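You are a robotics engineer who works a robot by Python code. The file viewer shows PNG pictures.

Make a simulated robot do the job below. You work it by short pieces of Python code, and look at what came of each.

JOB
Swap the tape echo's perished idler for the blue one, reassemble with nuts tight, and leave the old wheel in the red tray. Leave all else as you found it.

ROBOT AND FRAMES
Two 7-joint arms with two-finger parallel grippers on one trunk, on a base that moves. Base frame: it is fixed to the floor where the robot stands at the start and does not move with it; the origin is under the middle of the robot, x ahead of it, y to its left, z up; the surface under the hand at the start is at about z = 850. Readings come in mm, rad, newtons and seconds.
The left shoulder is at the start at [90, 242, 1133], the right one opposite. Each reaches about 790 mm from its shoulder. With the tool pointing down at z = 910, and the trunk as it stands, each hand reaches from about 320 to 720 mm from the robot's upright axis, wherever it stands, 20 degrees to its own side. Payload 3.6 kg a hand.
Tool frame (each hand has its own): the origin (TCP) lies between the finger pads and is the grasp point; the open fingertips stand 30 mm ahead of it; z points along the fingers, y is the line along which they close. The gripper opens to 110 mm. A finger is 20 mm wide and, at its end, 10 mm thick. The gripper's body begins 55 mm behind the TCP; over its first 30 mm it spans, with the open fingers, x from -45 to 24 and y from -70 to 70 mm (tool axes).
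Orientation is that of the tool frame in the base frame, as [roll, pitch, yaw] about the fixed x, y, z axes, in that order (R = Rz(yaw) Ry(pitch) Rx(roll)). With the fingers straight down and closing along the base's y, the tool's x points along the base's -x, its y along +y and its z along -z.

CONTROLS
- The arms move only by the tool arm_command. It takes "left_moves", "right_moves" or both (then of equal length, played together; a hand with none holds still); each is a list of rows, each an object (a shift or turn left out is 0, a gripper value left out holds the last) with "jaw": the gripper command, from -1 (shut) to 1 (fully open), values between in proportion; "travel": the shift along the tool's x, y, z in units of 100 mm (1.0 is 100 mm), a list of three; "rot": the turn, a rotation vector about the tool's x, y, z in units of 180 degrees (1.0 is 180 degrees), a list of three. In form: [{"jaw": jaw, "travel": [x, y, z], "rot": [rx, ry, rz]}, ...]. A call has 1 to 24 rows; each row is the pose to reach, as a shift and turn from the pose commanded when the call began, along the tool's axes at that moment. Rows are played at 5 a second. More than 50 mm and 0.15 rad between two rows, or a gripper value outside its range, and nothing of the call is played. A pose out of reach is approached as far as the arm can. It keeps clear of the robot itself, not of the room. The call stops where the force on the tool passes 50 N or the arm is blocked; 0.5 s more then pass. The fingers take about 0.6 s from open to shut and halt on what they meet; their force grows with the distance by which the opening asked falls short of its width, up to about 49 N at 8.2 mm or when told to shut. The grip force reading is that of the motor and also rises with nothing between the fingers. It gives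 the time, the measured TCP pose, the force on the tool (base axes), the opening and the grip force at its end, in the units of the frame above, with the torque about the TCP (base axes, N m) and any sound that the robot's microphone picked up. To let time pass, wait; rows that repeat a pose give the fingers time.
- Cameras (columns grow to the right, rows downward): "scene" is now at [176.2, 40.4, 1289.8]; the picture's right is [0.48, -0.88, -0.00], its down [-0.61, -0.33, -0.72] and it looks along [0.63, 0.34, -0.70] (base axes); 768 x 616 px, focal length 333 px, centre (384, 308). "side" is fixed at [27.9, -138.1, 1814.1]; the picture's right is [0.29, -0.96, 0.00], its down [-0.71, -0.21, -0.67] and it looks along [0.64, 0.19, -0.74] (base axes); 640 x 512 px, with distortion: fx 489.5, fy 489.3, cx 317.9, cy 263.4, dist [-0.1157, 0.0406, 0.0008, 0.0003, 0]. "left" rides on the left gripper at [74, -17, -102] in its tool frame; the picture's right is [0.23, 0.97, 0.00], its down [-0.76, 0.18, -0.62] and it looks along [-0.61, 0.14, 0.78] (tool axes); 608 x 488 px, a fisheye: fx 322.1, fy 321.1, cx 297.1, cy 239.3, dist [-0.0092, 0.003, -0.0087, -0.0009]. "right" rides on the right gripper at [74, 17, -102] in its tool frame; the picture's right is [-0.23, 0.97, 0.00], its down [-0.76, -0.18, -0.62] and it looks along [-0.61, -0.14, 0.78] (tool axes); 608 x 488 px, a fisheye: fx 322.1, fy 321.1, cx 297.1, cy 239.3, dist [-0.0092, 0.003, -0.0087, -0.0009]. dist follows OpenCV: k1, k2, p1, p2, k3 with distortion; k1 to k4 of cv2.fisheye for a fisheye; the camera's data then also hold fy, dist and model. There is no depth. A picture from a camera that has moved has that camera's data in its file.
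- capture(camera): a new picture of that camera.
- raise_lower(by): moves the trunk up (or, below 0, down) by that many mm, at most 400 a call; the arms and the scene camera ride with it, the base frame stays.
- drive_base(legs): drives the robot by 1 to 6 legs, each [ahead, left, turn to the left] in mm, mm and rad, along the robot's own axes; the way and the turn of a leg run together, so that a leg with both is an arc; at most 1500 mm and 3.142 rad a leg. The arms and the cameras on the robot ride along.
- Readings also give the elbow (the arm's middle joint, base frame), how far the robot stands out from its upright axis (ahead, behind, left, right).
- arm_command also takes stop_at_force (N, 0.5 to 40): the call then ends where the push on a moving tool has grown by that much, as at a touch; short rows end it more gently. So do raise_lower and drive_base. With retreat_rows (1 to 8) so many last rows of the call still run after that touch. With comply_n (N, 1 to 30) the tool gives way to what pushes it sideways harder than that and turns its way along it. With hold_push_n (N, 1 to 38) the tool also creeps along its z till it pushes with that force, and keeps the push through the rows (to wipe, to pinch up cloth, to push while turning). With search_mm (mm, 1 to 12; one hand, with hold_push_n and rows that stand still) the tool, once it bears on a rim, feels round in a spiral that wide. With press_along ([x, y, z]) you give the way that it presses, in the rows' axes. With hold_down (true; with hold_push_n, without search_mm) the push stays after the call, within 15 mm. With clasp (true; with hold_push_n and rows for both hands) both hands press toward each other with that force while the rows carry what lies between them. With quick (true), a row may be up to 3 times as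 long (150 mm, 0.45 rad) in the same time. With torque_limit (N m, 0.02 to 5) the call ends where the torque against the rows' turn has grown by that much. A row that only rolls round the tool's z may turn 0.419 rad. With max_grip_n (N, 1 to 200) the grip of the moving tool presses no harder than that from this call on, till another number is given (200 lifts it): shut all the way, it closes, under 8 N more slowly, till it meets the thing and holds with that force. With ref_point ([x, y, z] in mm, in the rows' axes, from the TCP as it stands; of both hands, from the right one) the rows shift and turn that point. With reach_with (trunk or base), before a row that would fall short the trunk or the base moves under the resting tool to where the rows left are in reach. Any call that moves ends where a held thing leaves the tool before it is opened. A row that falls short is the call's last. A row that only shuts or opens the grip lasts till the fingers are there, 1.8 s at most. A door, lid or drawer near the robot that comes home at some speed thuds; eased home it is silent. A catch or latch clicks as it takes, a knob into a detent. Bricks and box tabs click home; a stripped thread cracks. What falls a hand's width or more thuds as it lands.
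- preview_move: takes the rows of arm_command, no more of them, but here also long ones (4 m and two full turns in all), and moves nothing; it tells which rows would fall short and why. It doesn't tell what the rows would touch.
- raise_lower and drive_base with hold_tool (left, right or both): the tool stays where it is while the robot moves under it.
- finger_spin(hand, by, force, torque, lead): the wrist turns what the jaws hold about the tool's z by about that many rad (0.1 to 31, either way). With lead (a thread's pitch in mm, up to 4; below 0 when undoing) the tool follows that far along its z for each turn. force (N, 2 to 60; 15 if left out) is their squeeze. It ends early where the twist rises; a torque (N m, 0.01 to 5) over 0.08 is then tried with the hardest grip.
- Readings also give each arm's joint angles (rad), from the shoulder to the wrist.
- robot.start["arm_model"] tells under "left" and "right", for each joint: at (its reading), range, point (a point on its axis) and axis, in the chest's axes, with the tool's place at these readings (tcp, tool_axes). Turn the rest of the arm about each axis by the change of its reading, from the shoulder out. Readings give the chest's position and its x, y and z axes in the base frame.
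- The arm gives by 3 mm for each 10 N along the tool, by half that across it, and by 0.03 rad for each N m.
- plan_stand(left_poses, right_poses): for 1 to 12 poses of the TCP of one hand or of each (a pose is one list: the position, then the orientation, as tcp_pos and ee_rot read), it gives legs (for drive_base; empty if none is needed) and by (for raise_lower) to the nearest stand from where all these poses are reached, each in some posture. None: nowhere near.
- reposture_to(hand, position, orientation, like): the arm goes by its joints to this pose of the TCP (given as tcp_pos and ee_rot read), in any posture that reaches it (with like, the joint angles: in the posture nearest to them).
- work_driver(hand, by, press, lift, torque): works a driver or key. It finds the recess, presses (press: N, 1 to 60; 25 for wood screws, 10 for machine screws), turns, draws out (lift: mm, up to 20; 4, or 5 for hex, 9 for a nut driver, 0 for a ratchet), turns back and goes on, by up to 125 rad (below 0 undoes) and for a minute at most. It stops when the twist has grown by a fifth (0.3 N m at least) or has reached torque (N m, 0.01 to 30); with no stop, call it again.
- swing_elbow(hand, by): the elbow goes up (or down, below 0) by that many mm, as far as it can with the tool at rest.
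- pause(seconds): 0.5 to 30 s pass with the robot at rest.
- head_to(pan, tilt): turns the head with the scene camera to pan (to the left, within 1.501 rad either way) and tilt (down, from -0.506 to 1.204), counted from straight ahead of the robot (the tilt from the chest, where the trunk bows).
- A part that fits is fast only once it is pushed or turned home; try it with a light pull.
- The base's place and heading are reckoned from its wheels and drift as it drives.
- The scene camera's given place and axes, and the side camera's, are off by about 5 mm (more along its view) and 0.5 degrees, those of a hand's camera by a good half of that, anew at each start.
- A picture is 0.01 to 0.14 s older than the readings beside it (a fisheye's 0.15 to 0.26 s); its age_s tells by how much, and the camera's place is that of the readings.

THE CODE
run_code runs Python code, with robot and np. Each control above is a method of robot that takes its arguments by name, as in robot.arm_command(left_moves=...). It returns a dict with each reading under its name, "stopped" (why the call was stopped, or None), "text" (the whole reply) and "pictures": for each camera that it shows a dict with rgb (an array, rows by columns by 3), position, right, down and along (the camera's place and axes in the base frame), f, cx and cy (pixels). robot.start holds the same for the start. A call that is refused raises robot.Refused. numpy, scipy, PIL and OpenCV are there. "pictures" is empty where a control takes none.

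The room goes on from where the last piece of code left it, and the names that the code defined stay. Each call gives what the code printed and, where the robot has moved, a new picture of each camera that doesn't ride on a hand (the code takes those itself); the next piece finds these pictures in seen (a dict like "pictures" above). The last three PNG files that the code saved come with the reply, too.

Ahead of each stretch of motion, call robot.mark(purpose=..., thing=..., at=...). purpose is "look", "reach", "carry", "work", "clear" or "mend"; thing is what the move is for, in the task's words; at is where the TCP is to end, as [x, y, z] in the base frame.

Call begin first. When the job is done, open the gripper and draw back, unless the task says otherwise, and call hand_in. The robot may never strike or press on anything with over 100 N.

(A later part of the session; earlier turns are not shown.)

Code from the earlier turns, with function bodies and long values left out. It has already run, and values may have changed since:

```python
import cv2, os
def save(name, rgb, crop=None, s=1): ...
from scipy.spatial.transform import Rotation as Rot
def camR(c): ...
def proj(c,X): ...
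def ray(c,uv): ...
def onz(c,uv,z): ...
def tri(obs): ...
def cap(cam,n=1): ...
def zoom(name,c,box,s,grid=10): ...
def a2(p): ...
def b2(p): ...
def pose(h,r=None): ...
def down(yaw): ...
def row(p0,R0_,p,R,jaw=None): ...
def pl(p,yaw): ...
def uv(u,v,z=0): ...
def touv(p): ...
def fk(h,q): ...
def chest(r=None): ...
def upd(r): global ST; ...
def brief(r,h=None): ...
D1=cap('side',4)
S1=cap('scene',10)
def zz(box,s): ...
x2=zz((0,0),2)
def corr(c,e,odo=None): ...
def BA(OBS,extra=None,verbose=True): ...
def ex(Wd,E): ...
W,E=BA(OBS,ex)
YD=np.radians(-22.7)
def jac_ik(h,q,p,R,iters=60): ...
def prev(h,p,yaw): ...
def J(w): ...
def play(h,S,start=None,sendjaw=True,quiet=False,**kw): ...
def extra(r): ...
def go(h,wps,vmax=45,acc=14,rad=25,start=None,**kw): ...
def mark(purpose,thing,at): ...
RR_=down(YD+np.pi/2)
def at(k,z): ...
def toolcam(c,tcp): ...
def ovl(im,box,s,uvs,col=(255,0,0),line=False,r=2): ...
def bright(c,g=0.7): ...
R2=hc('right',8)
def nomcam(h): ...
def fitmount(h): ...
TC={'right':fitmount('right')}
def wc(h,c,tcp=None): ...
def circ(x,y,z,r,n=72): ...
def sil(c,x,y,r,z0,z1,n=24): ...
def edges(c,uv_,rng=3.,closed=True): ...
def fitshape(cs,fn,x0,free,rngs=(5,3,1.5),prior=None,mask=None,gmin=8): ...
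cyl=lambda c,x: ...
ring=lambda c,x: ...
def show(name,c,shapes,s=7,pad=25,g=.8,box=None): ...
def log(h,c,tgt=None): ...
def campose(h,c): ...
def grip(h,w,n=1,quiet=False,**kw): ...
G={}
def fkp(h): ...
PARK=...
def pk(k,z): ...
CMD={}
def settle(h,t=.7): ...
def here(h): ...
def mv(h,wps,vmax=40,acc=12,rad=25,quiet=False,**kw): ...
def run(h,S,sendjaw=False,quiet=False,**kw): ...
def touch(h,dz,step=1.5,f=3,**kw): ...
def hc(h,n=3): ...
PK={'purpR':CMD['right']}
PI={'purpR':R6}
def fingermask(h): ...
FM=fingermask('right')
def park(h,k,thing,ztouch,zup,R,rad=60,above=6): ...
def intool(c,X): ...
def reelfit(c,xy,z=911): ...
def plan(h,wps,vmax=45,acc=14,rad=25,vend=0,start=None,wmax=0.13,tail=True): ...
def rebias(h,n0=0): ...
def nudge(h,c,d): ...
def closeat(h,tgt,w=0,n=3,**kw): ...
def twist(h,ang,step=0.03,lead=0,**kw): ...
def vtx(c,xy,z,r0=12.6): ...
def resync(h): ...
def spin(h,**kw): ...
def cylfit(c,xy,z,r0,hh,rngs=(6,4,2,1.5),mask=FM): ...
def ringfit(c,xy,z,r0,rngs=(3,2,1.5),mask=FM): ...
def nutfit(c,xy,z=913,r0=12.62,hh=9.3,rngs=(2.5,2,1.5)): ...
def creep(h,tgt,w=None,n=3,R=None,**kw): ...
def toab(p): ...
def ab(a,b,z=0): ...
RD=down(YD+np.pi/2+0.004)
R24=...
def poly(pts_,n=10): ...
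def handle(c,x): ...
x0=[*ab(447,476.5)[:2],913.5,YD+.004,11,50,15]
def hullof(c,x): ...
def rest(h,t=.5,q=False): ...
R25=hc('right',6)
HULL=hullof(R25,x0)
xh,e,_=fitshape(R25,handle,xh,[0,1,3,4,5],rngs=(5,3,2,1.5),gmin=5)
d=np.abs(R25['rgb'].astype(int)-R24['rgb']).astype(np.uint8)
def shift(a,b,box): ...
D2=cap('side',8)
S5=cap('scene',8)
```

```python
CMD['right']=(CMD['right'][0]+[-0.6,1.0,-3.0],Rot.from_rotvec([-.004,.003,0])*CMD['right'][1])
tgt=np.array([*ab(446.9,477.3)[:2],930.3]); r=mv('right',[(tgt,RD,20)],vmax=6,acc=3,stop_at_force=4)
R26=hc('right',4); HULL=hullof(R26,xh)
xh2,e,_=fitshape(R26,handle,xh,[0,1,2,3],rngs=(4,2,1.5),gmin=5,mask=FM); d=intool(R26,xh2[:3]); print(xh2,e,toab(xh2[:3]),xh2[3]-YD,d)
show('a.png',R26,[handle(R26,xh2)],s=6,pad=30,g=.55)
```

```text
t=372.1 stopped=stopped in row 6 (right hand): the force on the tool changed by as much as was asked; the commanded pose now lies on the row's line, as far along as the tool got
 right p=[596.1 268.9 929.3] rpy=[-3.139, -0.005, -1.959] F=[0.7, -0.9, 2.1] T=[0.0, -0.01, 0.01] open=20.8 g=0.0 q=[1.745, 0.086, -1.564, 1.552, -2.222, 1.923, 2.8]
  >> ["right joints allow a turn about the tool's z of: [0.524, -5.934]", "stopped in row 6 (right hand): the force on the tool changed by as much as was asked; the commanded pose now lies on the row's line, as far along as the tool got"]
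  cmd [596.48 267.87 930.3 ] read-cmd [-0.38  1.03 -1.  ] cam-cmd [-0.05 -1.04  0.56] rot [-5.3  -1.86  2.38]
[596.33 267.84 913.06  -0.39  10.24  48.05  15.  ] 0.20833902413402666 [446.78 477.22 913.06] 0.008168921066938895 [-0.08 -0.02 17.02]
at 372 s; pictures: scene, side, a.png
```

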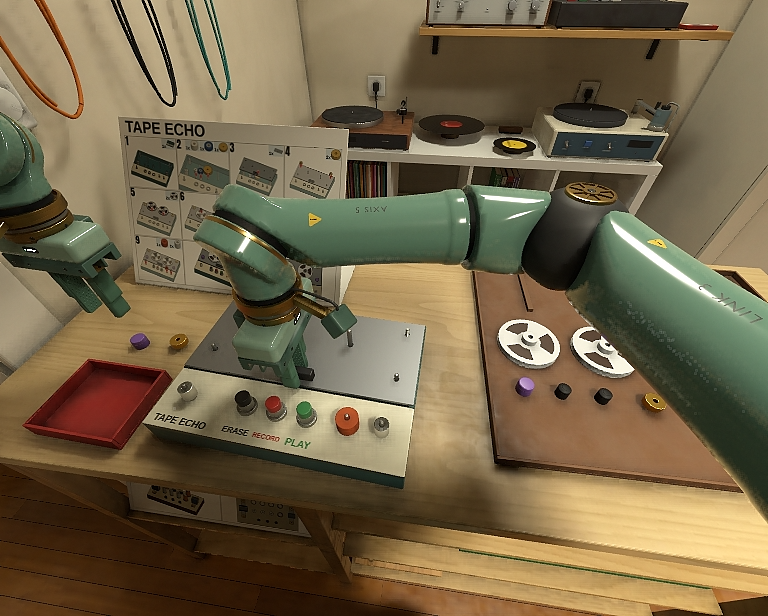

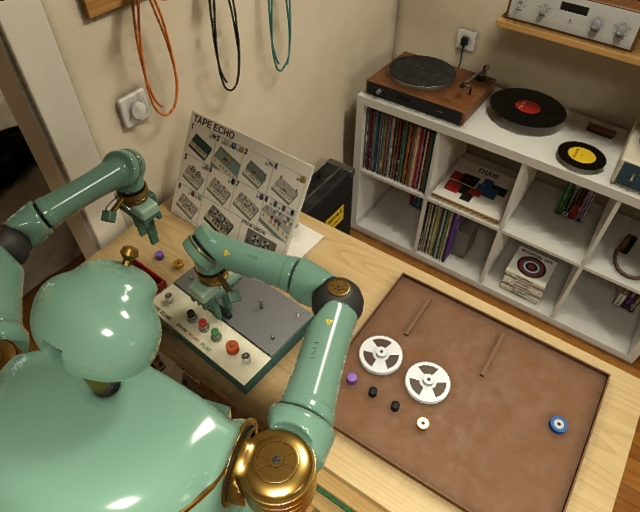

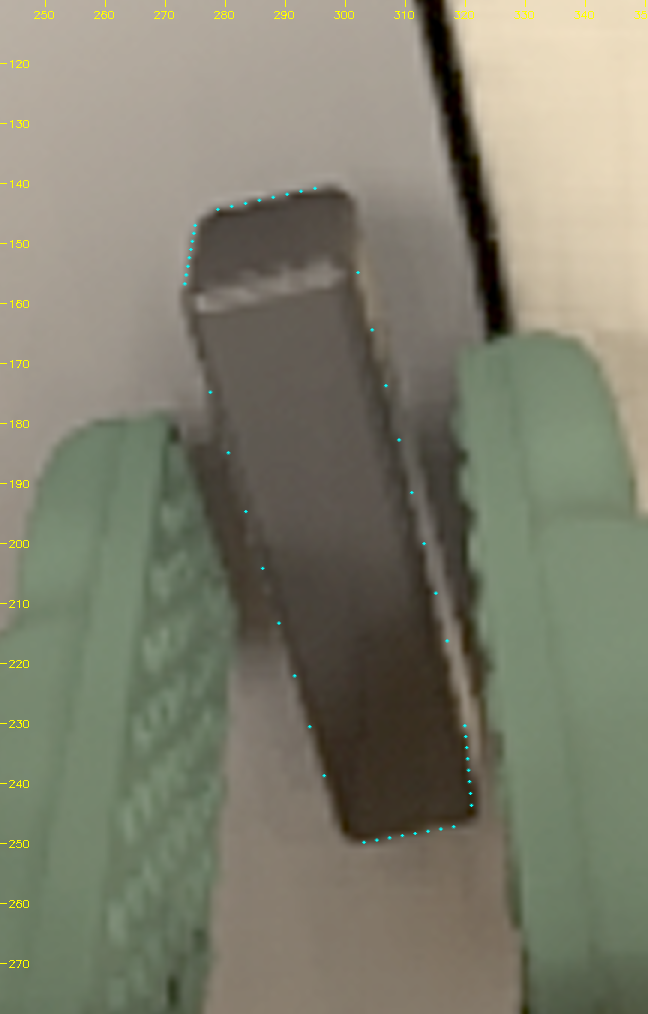

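```python
r=closeat('right',CMD['right'][0]+[0,0,0.4],max_grip_n=200)
G['deck']=hc('right',6); G['deckL']=hc('left',5); G['deckS']=cap('scene',6); G['deckD']=cap('side',6); print(G['deck']['tcp'][0])
if np.linalg.norm(r['right_ft_force'])<8 and 6<r['right_opening']<13:
    p=CMD['right'][0]; mark('work','deck plate',p+[0,0,55])
    r=mv('right',[(p+[0,0,12],)],vmax=3,acc=1.5,stop_at_force=12)
    R27=hc('right',5); L11=hc('left',5); save('r.png',R27['rgb'],s=2); save('l.png',L11['rgb'],(0,40,200,280),4); S6=cap('scene',4); zoom('a.png',S6,(170,280,440,420),5)
```

```text
t=373.2 stopped=None
 right p=[595.7 268.5 929.6] rpy=[-3.14, -0.006, -1.959] F=[0.5, 0.8, -0.3] T=[-0.05, -0.01, 0.02] open=11.7 g=49.1 q=[1.747, 0.089, -1.562, 1.555, -2.222, 1.925, 2.8]
  >> ["right joints allow a turn about the tool's z of: [0.524, -5.934]"]
  cmd [596.48 267.87 930.7 ] read-cmd [-0.78  0.63 -1.1 ] cam-cmd [-0.33 -1.5   0.41] rot [-5.   -0.31  2.73]
[595.92 267.43 930.36]
t=375.0 stopped=None
 right p=[595.5 269.2 943.3] rpy=[3.136, -0.002, -1.957] F=[0.0, 0.8, -5.1] T=[0.15, 0.21, 0.04] open=11.7 g=49.1 q=[1.77, 0.091, -1.548, 1.553, -2.201, 1.944, 2.787]
  >> ["right joints allow a turn about the tool's z of: [0.524, -5.934]"]
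  cmd [596.48 267.87 942.7 ] read-cmd [-0.98  1.33  0.6 ] cam-cmd [-0.54 -1.1   0.57] rot [-0.44  7.06  3.46]
at 375 s; pictures: scene, side, r.png, l.png, a.png
```

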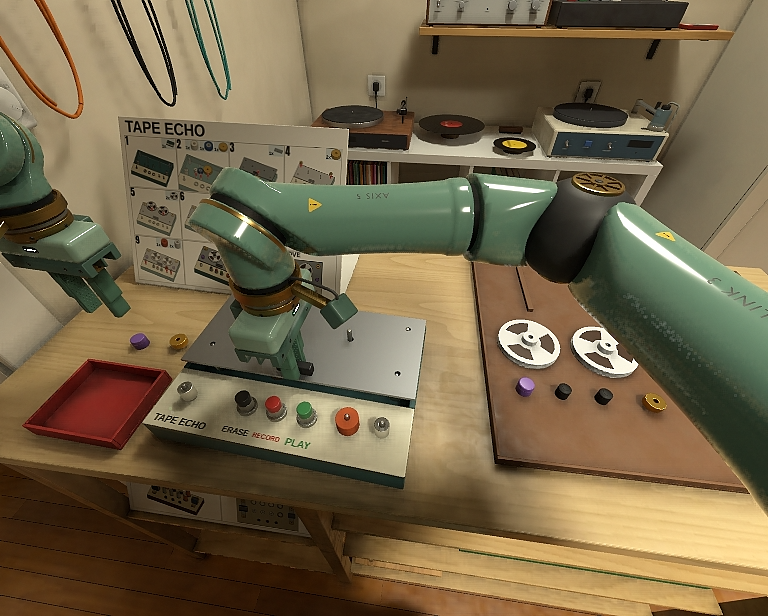

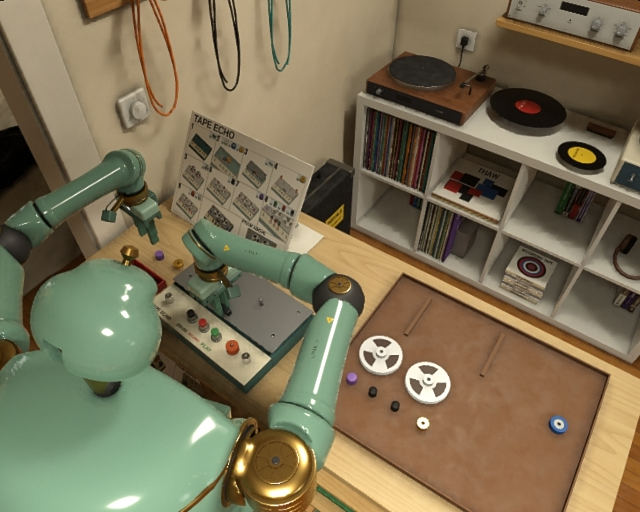

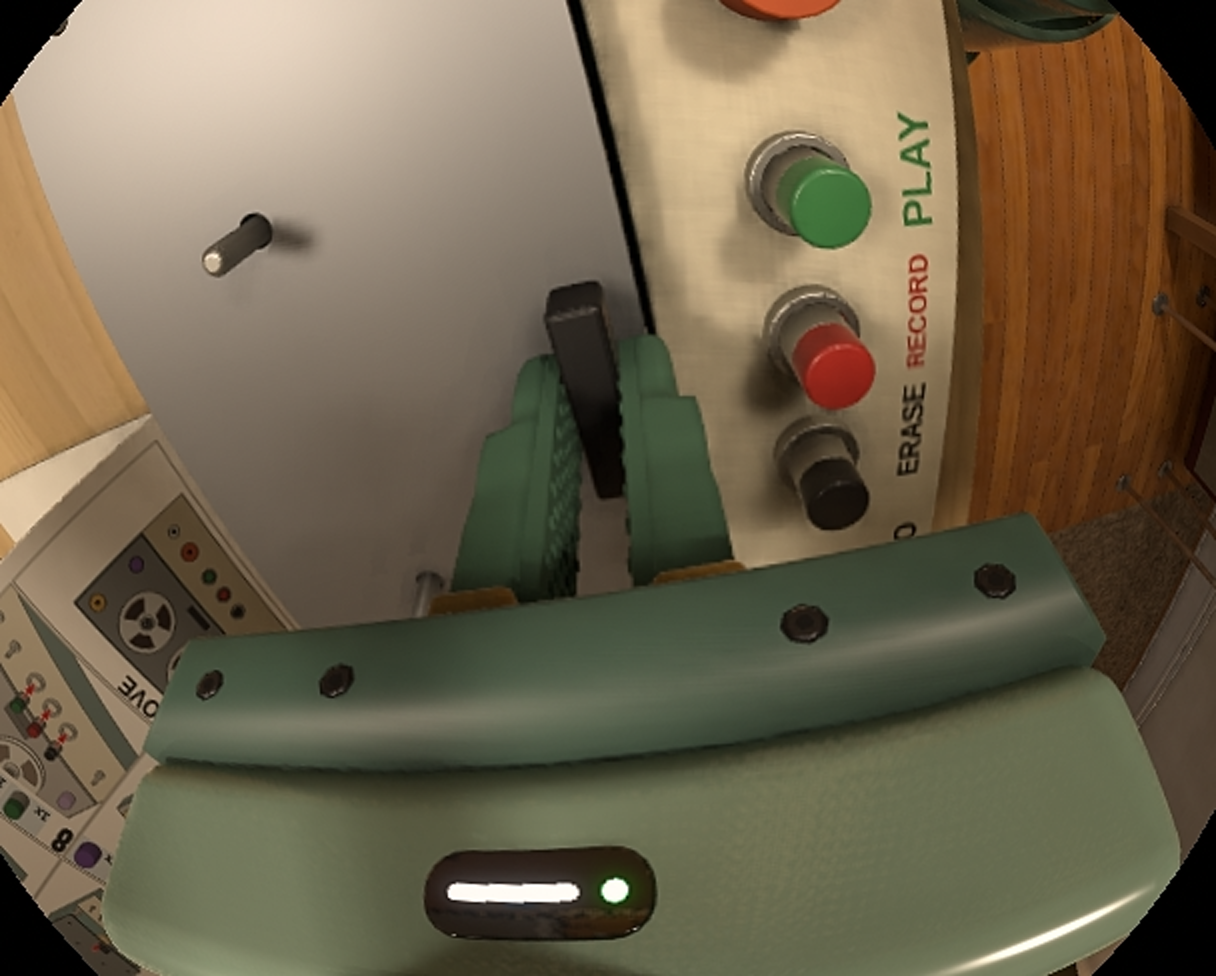

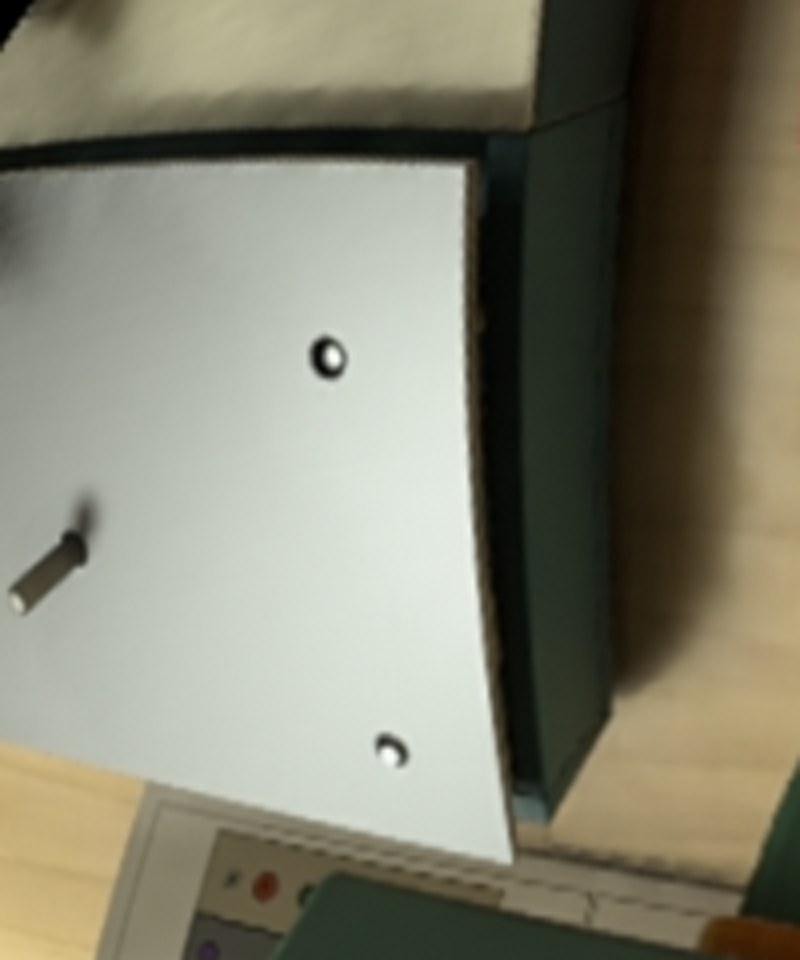

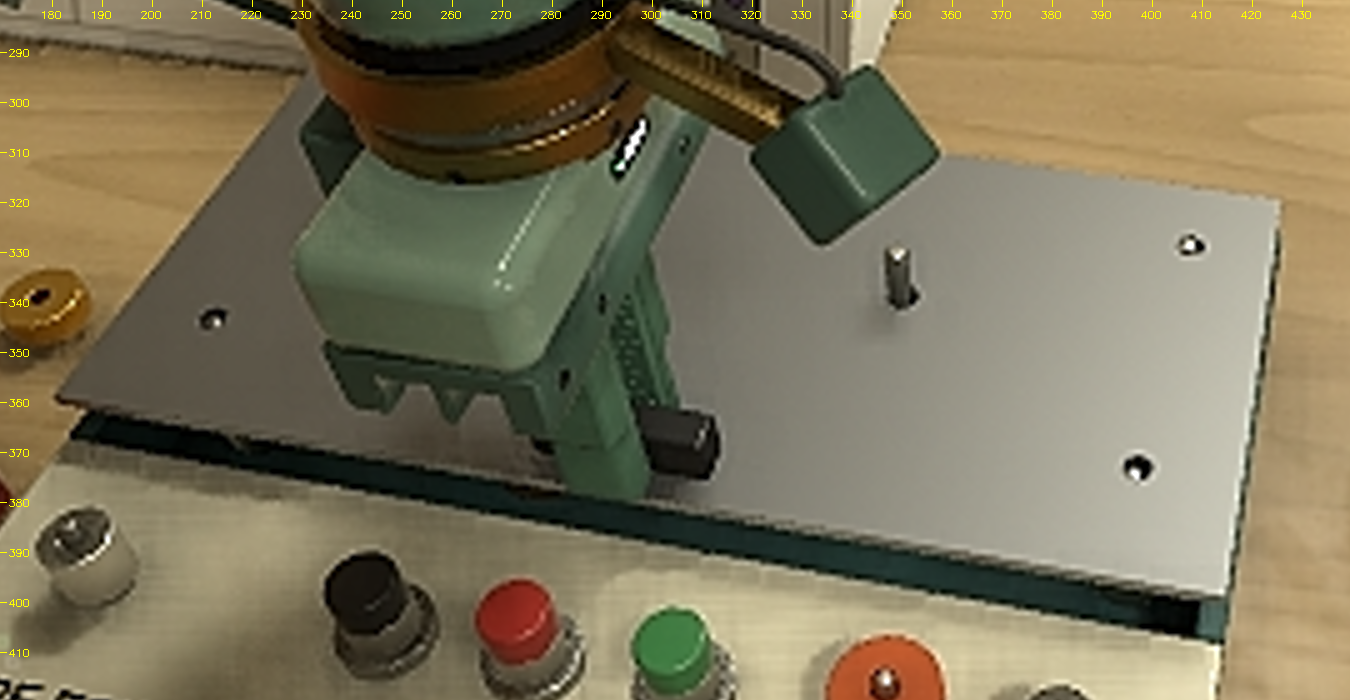

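```python
p=CMD['right'][0]
r=mv('right',[(p+[0,0,33],)],vmax=4,acc=2,stop_at_force=8)
R28=hc('right',6); L12=hc('left',5); S7=cap('scene',6); save('r.png',R28['rgb'],s=2); save('l.png',L12['rgb'],(0,40,200,280),4); zoom('a.png',S7,(150,260,450,420),5)
```

```text
t=377.4 stopped=None
 right p=[596.1 267.1 973.5] rpy=[-3.141, -0.002, -1.961] F=[-0.5, 0.3, -5.1] T=[0.11, 0.25, 0.0] open=11.7 g=49.2 q=[1.833, 0.089, -1.524, 1.552, -2.171, 1.991, 2.766]
  >> ["right joints allow a turn about the tool's z of: [0.524, -5.76]"]
  cmd [596.48 267.87 975.7 ] read-cmd [-0.38 -0.77 -2.2 ] cam-cmd [ 0.22 -2.56 -1.39] rot [-2.62 -1.66  2.46]
at 377 s; pictures: scene, side, r.png, l.png, a.png
```

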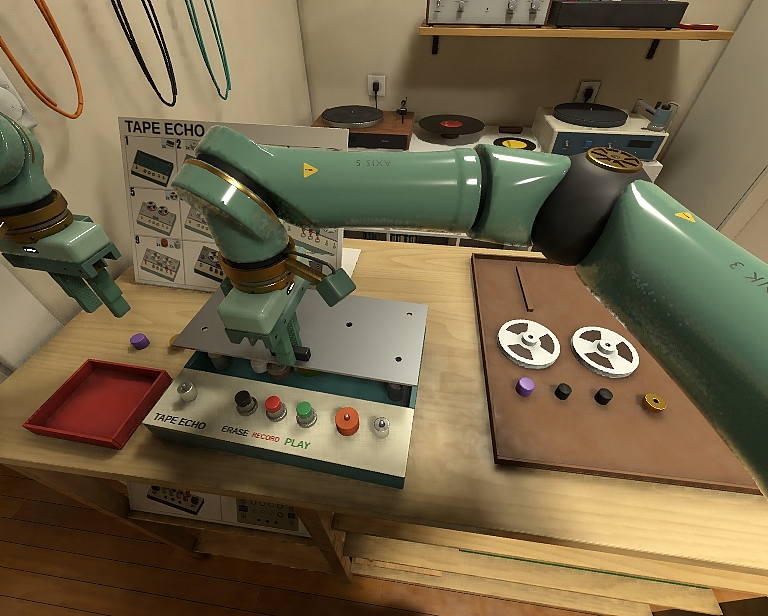

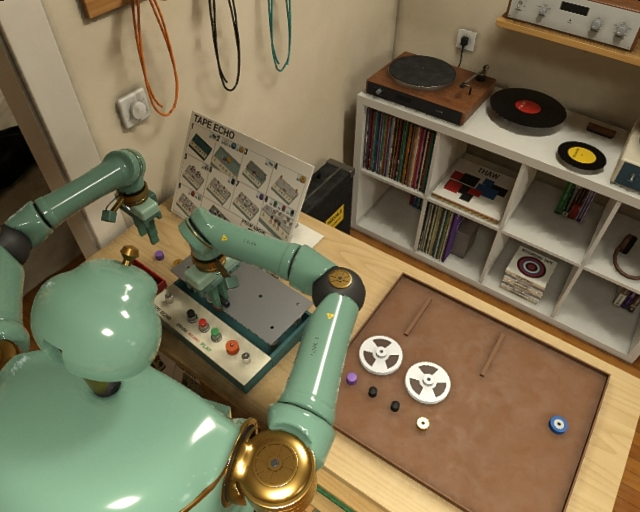

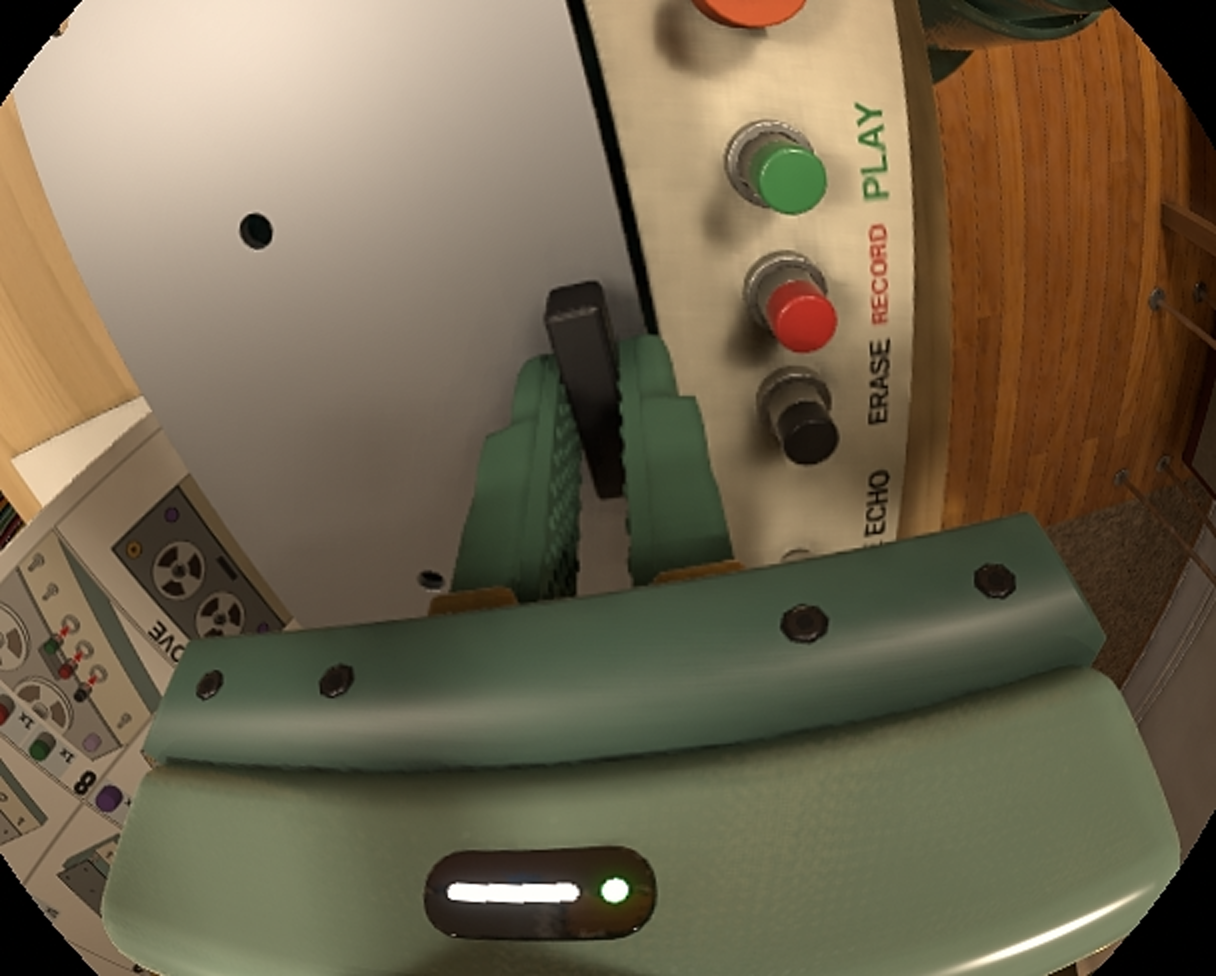

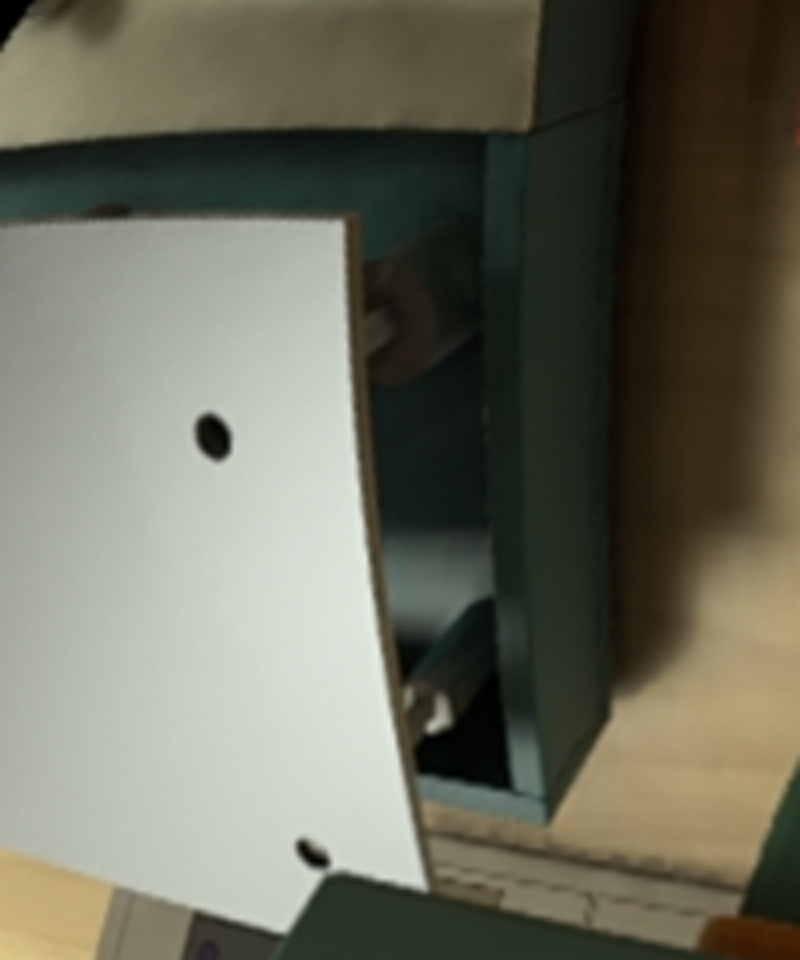

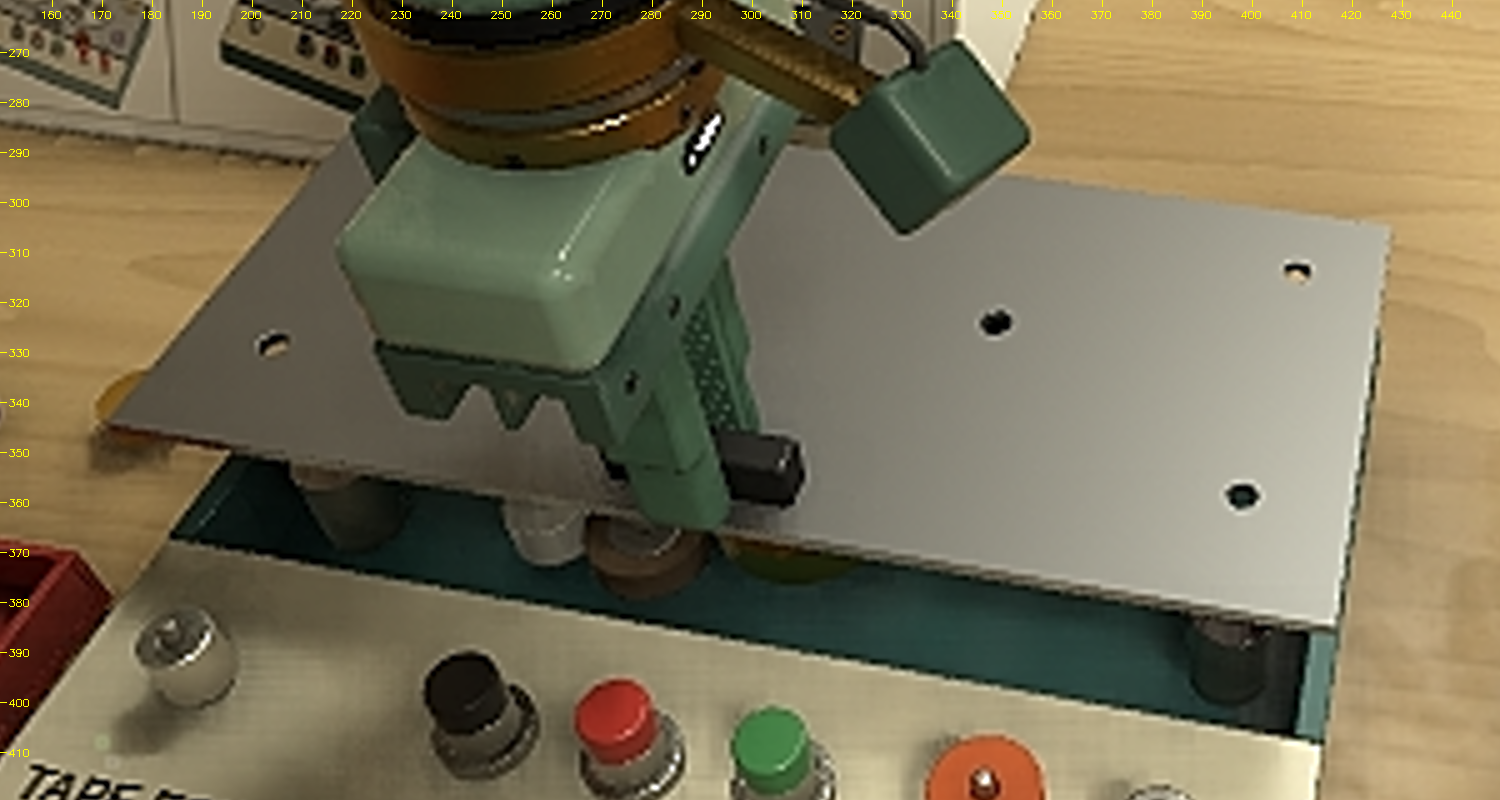

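```python
RDP=down(np.radians(-17.8+90)); PARK['deck']=uv(701,-5)
p=CMD['right'][0]; mark('carry','deck plate',pk('deck',896))
S=plan('right',[(p+[0,0,16],),(uv(510,230,992),),(pk('deck',975),RDP),(pk('deck',905),)],32,7,[14,100,50],start=CMD['right']); print(len(S))
pv=robot.preview_move(right_moves=[row(*CMD['right'],s[0],s[1]) for s in S[::2]+[S[-1]]])['text']; print(pv)
if pv.startswith('every'):
    if len(S)>24: S=plan('right',[(p+[0,0,16],),(uv(510,230,992),),(pk('deck',975),RDP),(pk('deck',905),)],38,8,[14,100,50],start=CMD['right']); print(len(S))
    r=run('right',S)
    R29=hc('right',4); save('r.png',R29['rgb'],s=2); S8=cap('scene',8); zoom('a.png',S8,(170,280,440,420),5); D3=cap('side',5); zoom('b.png',D3,(370,260,560,400),6)
```

```text
25
every row is in reach
22
t=382.2 stopped=None
 right p=[ 661.9 -235.6  905.6] rpy=[3.14, -0.002, -1.878] F=[-0.1, -0.3, -5.7] T=[0.07, 0.27, 0.0] open=11.7 g=49.1 q=[1.799, 1.145, -1.709, 1.433, -2.089, 1.758, 1.616]
  >> ["right joints allow a turn about the tool's z of: [1.396, -4.712]"]
  cmd [ 659.54 -237.56  905.  ] read-cmd [2.36 1.96 0.6 ] cam-cmd [ 2.13 -0.22 -0.94] rot [-2.07  0.34  1.67]
at 382 s; pictures: scene, side, r.png, a.png, b.png
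```

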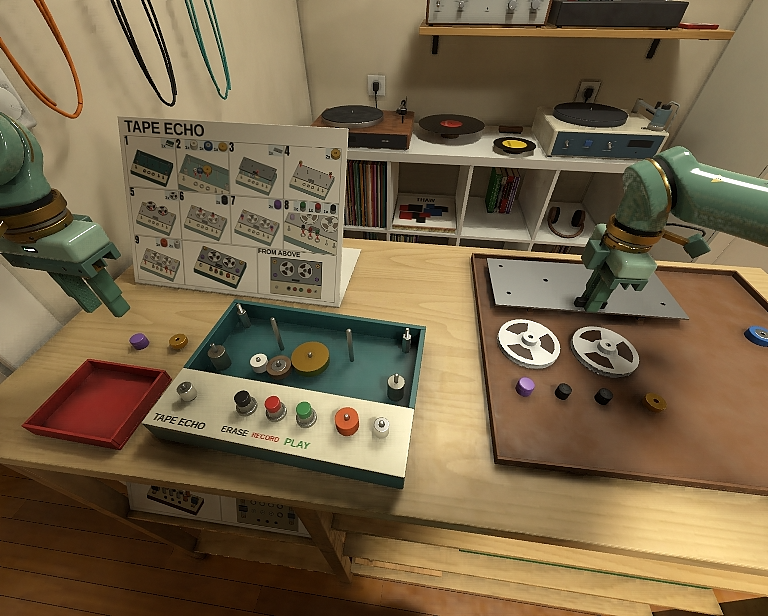

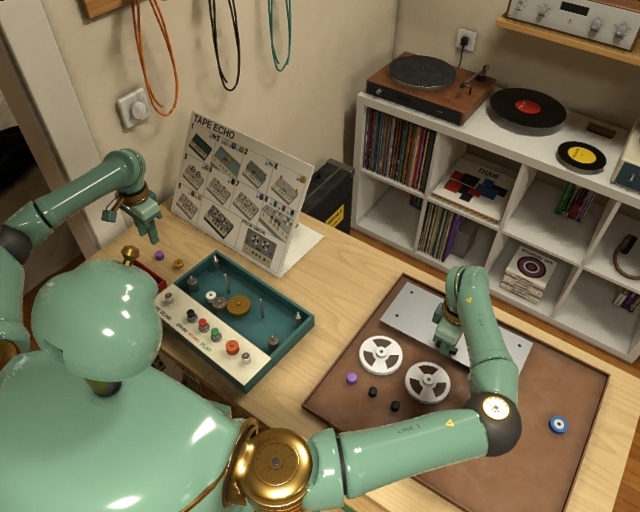

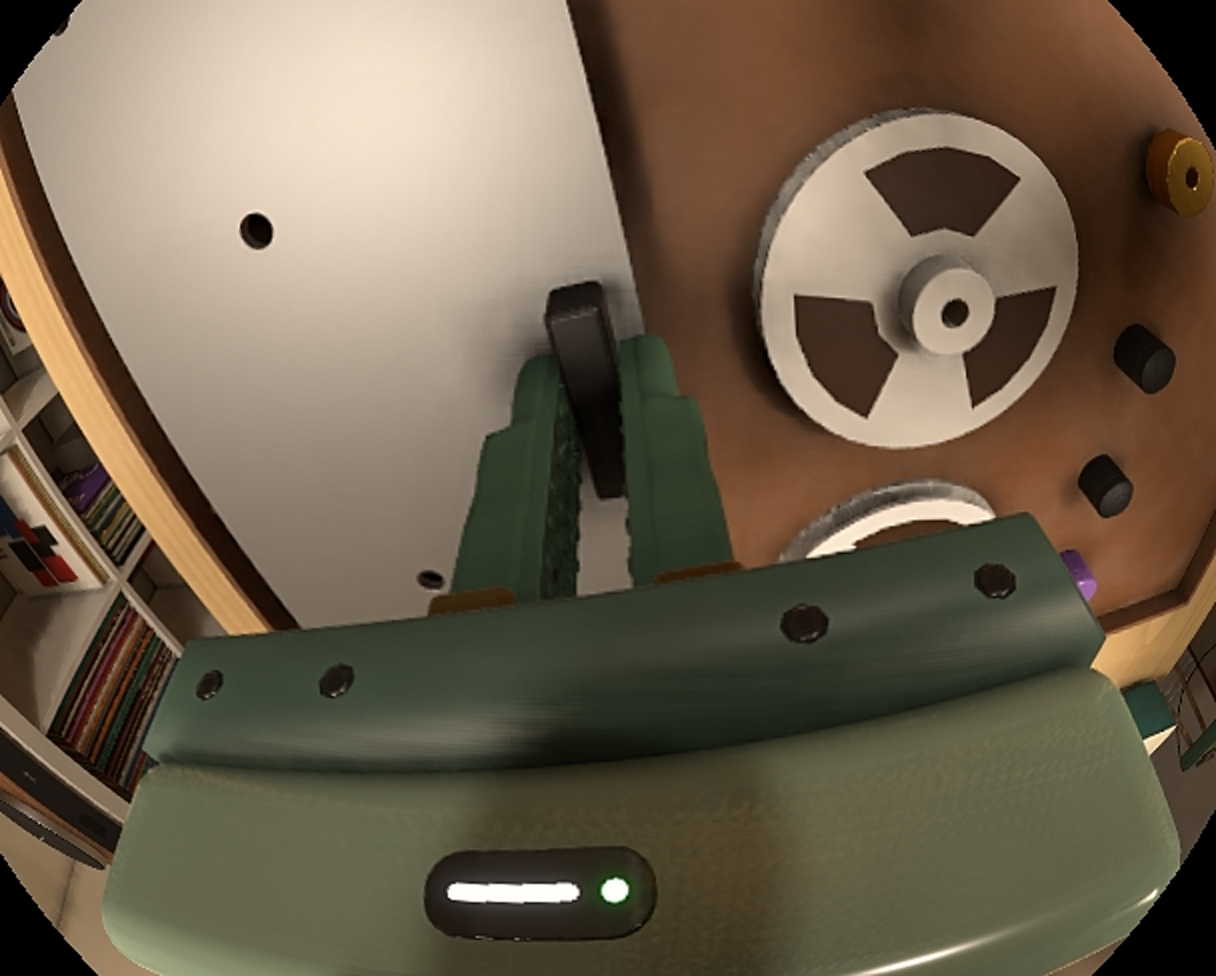

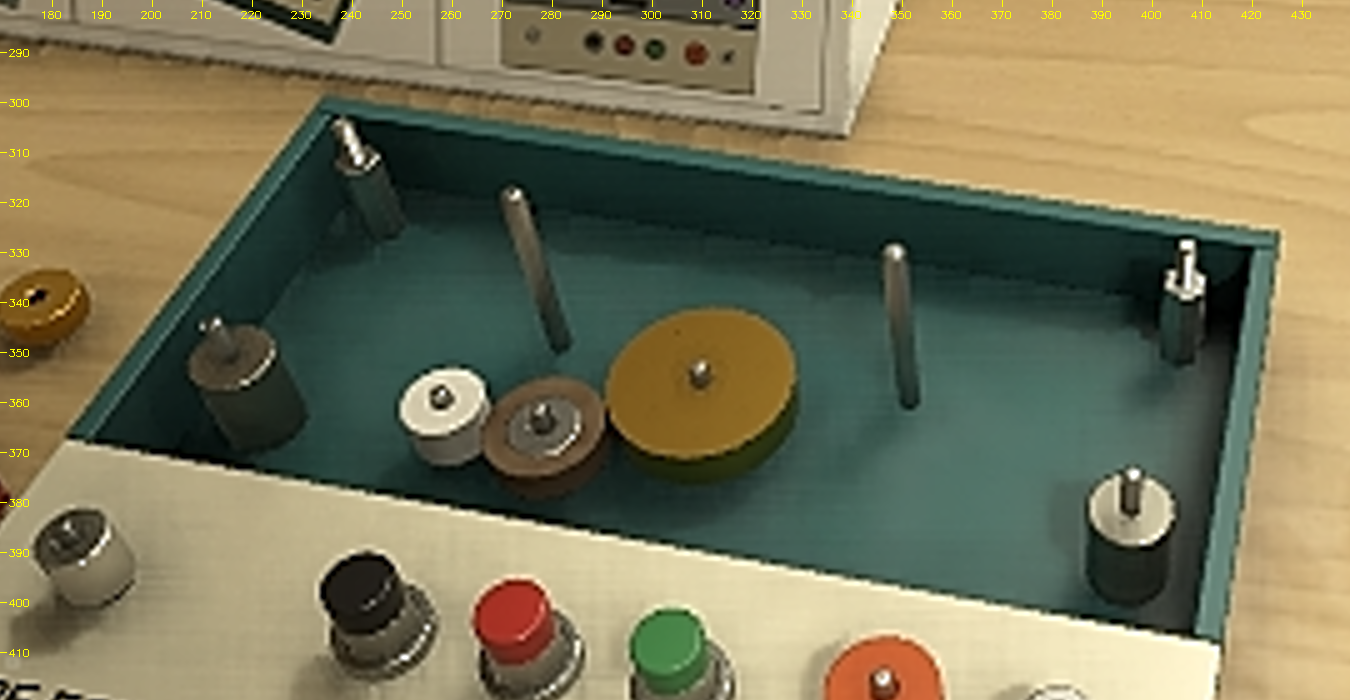

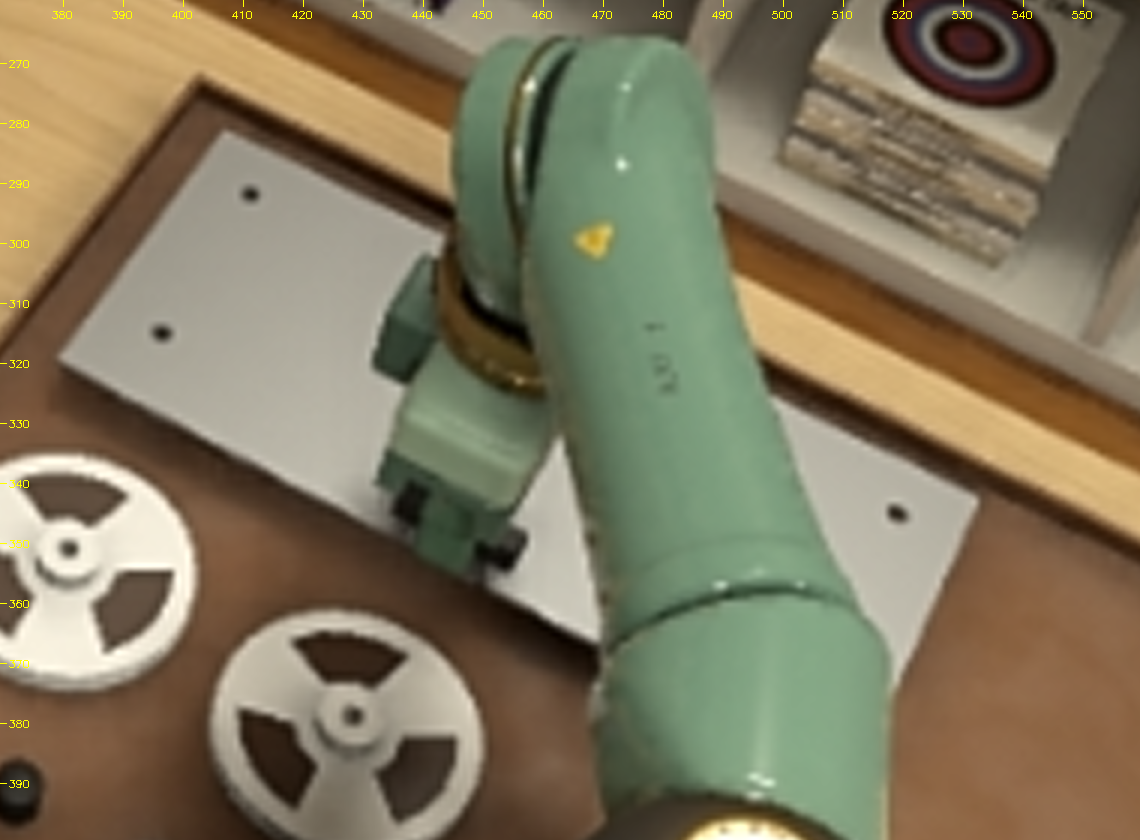

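```python
r=touch('right',-18,step=1.5,f=6); PK['deck']=CMD['right']; PI['deck']=hc('right',4)
S8c=corr(S8,E['scene']); s8=zz((170,280),5)
print('check spindle tips',toab(onz(S8c,s8((511,193)),931)),toab(onz(S8c,s8((894,252)),931)),'bases',[ (z,toab(onz(S8c,s8((561,347)),z)).round(1),toab(onz(S8c,s8((909,403)),z)).round(1)) for z in (852,856,860)])
D3c=corr(D3,E['side'],np.array([-1.08,2.92,-.0024]))
zoom('a.png',D3,(185,260,275,340),12)
for z in (868,872,876,880):
    print(z,[ (n,toab(onz(S8c,s8(u),z)).round(1)) for n,u in dict(pul=(443,401),idl=(545,424),fly=(701,384)).items()])
```

```text
t=384.5 stopped=stopped in row 9 (right hand): the force on the tool changed by as much as was asked; the commanded pose now lies on the row's line, as far along as the tool got
 right p=[ 661.3 -236.7  898.1] rpy=[-3.135, -0.006, -1.874] F=[0.4, -0.1, -2.4] T=[0.16, 0.21, -0.04] open=11.7 g=48.7 q=[1.777, 1.145, -1.703, 1.431, -2.089, 1.731, 1.628]
  >> ["right joints allow a turn about the tool's z of: [1.396, -4.712]", "stopped in row 9 (right hand): the force on the tool changed by as much as was asked; the commanded pose now lies on the row's line, as far along as the tool got"]
  cmd [ 659.54 -237.56  898.1 ] read-cmd [1.76 0.86 0.  ] cam-cmd [ 1.08 -1.12 -2.33] rot [-5.58 -3.17  3.37]
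check spindle tips [515.77 535.36 931.  ] [515.37 419.37 931.  ] bases [(852, array([520.9, 539.6, 852. ]), array([521.2, 421.8, 852. ])), (856, array([518. , 537.5, 856. ]), array([518.4, 420.7, 856. ])), (860, array([515.2, 535.4, 860. ]), array([515.6, 419.7, 860. ]))]
868 [('pul', array([482.7, 558.1, 868. ])), ('idl', array([480.7, 523.9, 868. ])), ('fly', array([504.3, 482.8, 868. ]))]
872 [('pul', array([480.1, 555.7, 872. ])), ('idl', array([478.2, 521.8, 872. ])), ('fly', array([501.5, 481.1, 872. ]))]
876 [('pul', array([477.6, 553.3, 876. ])), ('idl', array([475.6, 519.8, 876. ])), ('fly', array([498.8, 479.4, 876. ]))]
880 [('pul', array([475. , 550.9, 880. ])), ('idl', array([473.1, 517.7, 880. ])), ('fly', array([496. , 477.8, 880. ]))]
at 384 s; pictures: scene, side, a.png
```

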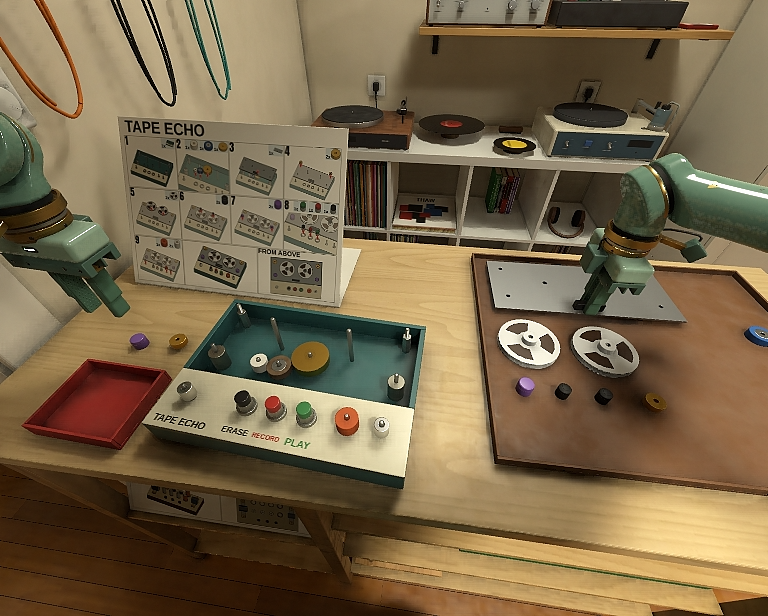

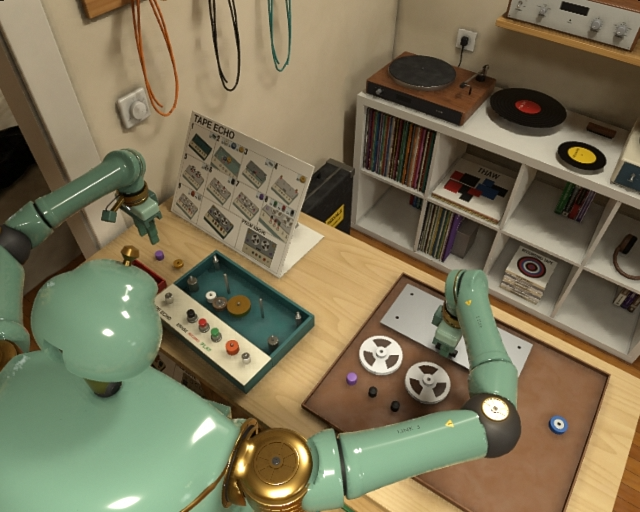

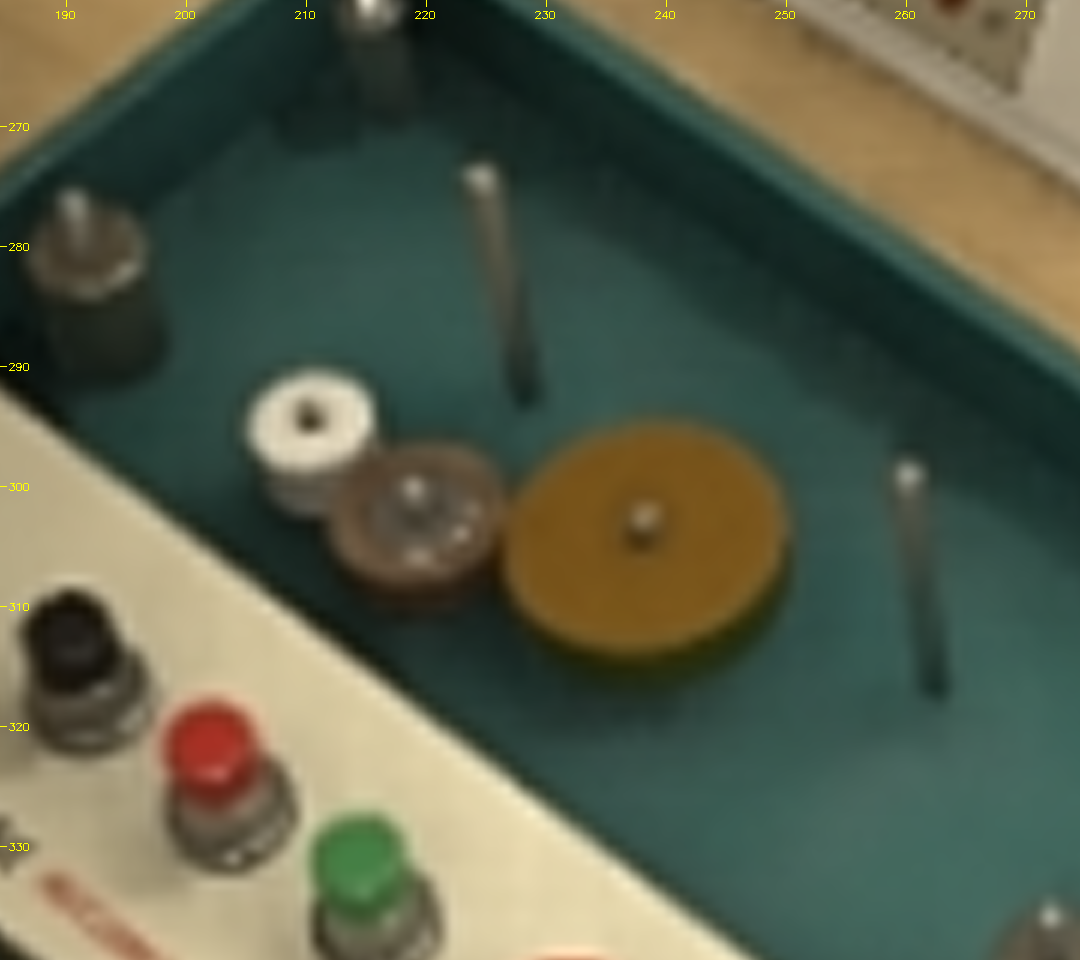

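```python
p,R=CMD['right']; mark('clear','deck plate',p+[0,0,45])
r=creep('right',p+[0,0,-1.0],26,quiet=True); PI['deck2']=hc('right',4); PK['deck']=CMD['right']; print(r['right_ft_force'],r['right_opening'])
t=np.array([553.1,-492.4,0]); mark('reach','blue wheel',t+[0,0,887])
p=CMD['right'][0]
S=plan('right',[(p+[0,0,60],),(t+[0,0,950],RR_,52),(t+[0,0,905],)],40,12,[35,30],start=CMD['right'])
pv=robot.preview_move(right_moves=[row(*CMD['right'],s[0],s[1]) for s in S[:24]])['text']; print(len(S),pv)
if pv.startswith('every'):
    r=run('right',S,True)
    R30=hc('right',5); save('r.png',R30['rgb'],(150,40,450,280),4)
t_=TC['right']
def onx(c,u,x): d=ray(c,u)[0]; p=np.array(c['position']); return p+d*(x-p[0])/d[0]
for u in [(341.3,163.8),(361,160.7),(367,168),(374.5,190),(387,190.5),(402,233),(419,270)]: print(onx(t_,u,10)-[0,20.95,0])
save('a.png',R2['rgb'],(320,140,450,300),6)
```

```text
[0.1, -0.8, 1.9] 26.5
15 every row is in reach
t=388.5 stopped=None
 right p=[ 555.4 -492.2  903.9] rpy=[3.138, -0.002, -1.956] F=[0.0, -0.3, -0.5] T=[0.02, 0.04, -0.01] open=52.4 g=0.1 q=[1.751, 1.297, -1.7, 0.712, -2.012, 1.772, 0.817]
  >> ["right joints allow a turn about the tool's z of: [2.094, -3.84]"]
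  cmd [ 553.1 -492.4  905. ] read-cmd [ 2.3  0.2 -1.1] cam-cmd [ 3.46 -1.63 -1.39] rot [-0.05  4.46  6.49]
[10.    0.22 29.5 ]
[10.   9.  29.1]
[10.   10.22 21.27]
[10.    9.66  2.94]
[10.   14.02  1.11]
[ 10.    12.96 -24.1 ]
[ 10.    13.63 -40.42]
at 389 s; pictures: scene, side, r.png, a.png
```

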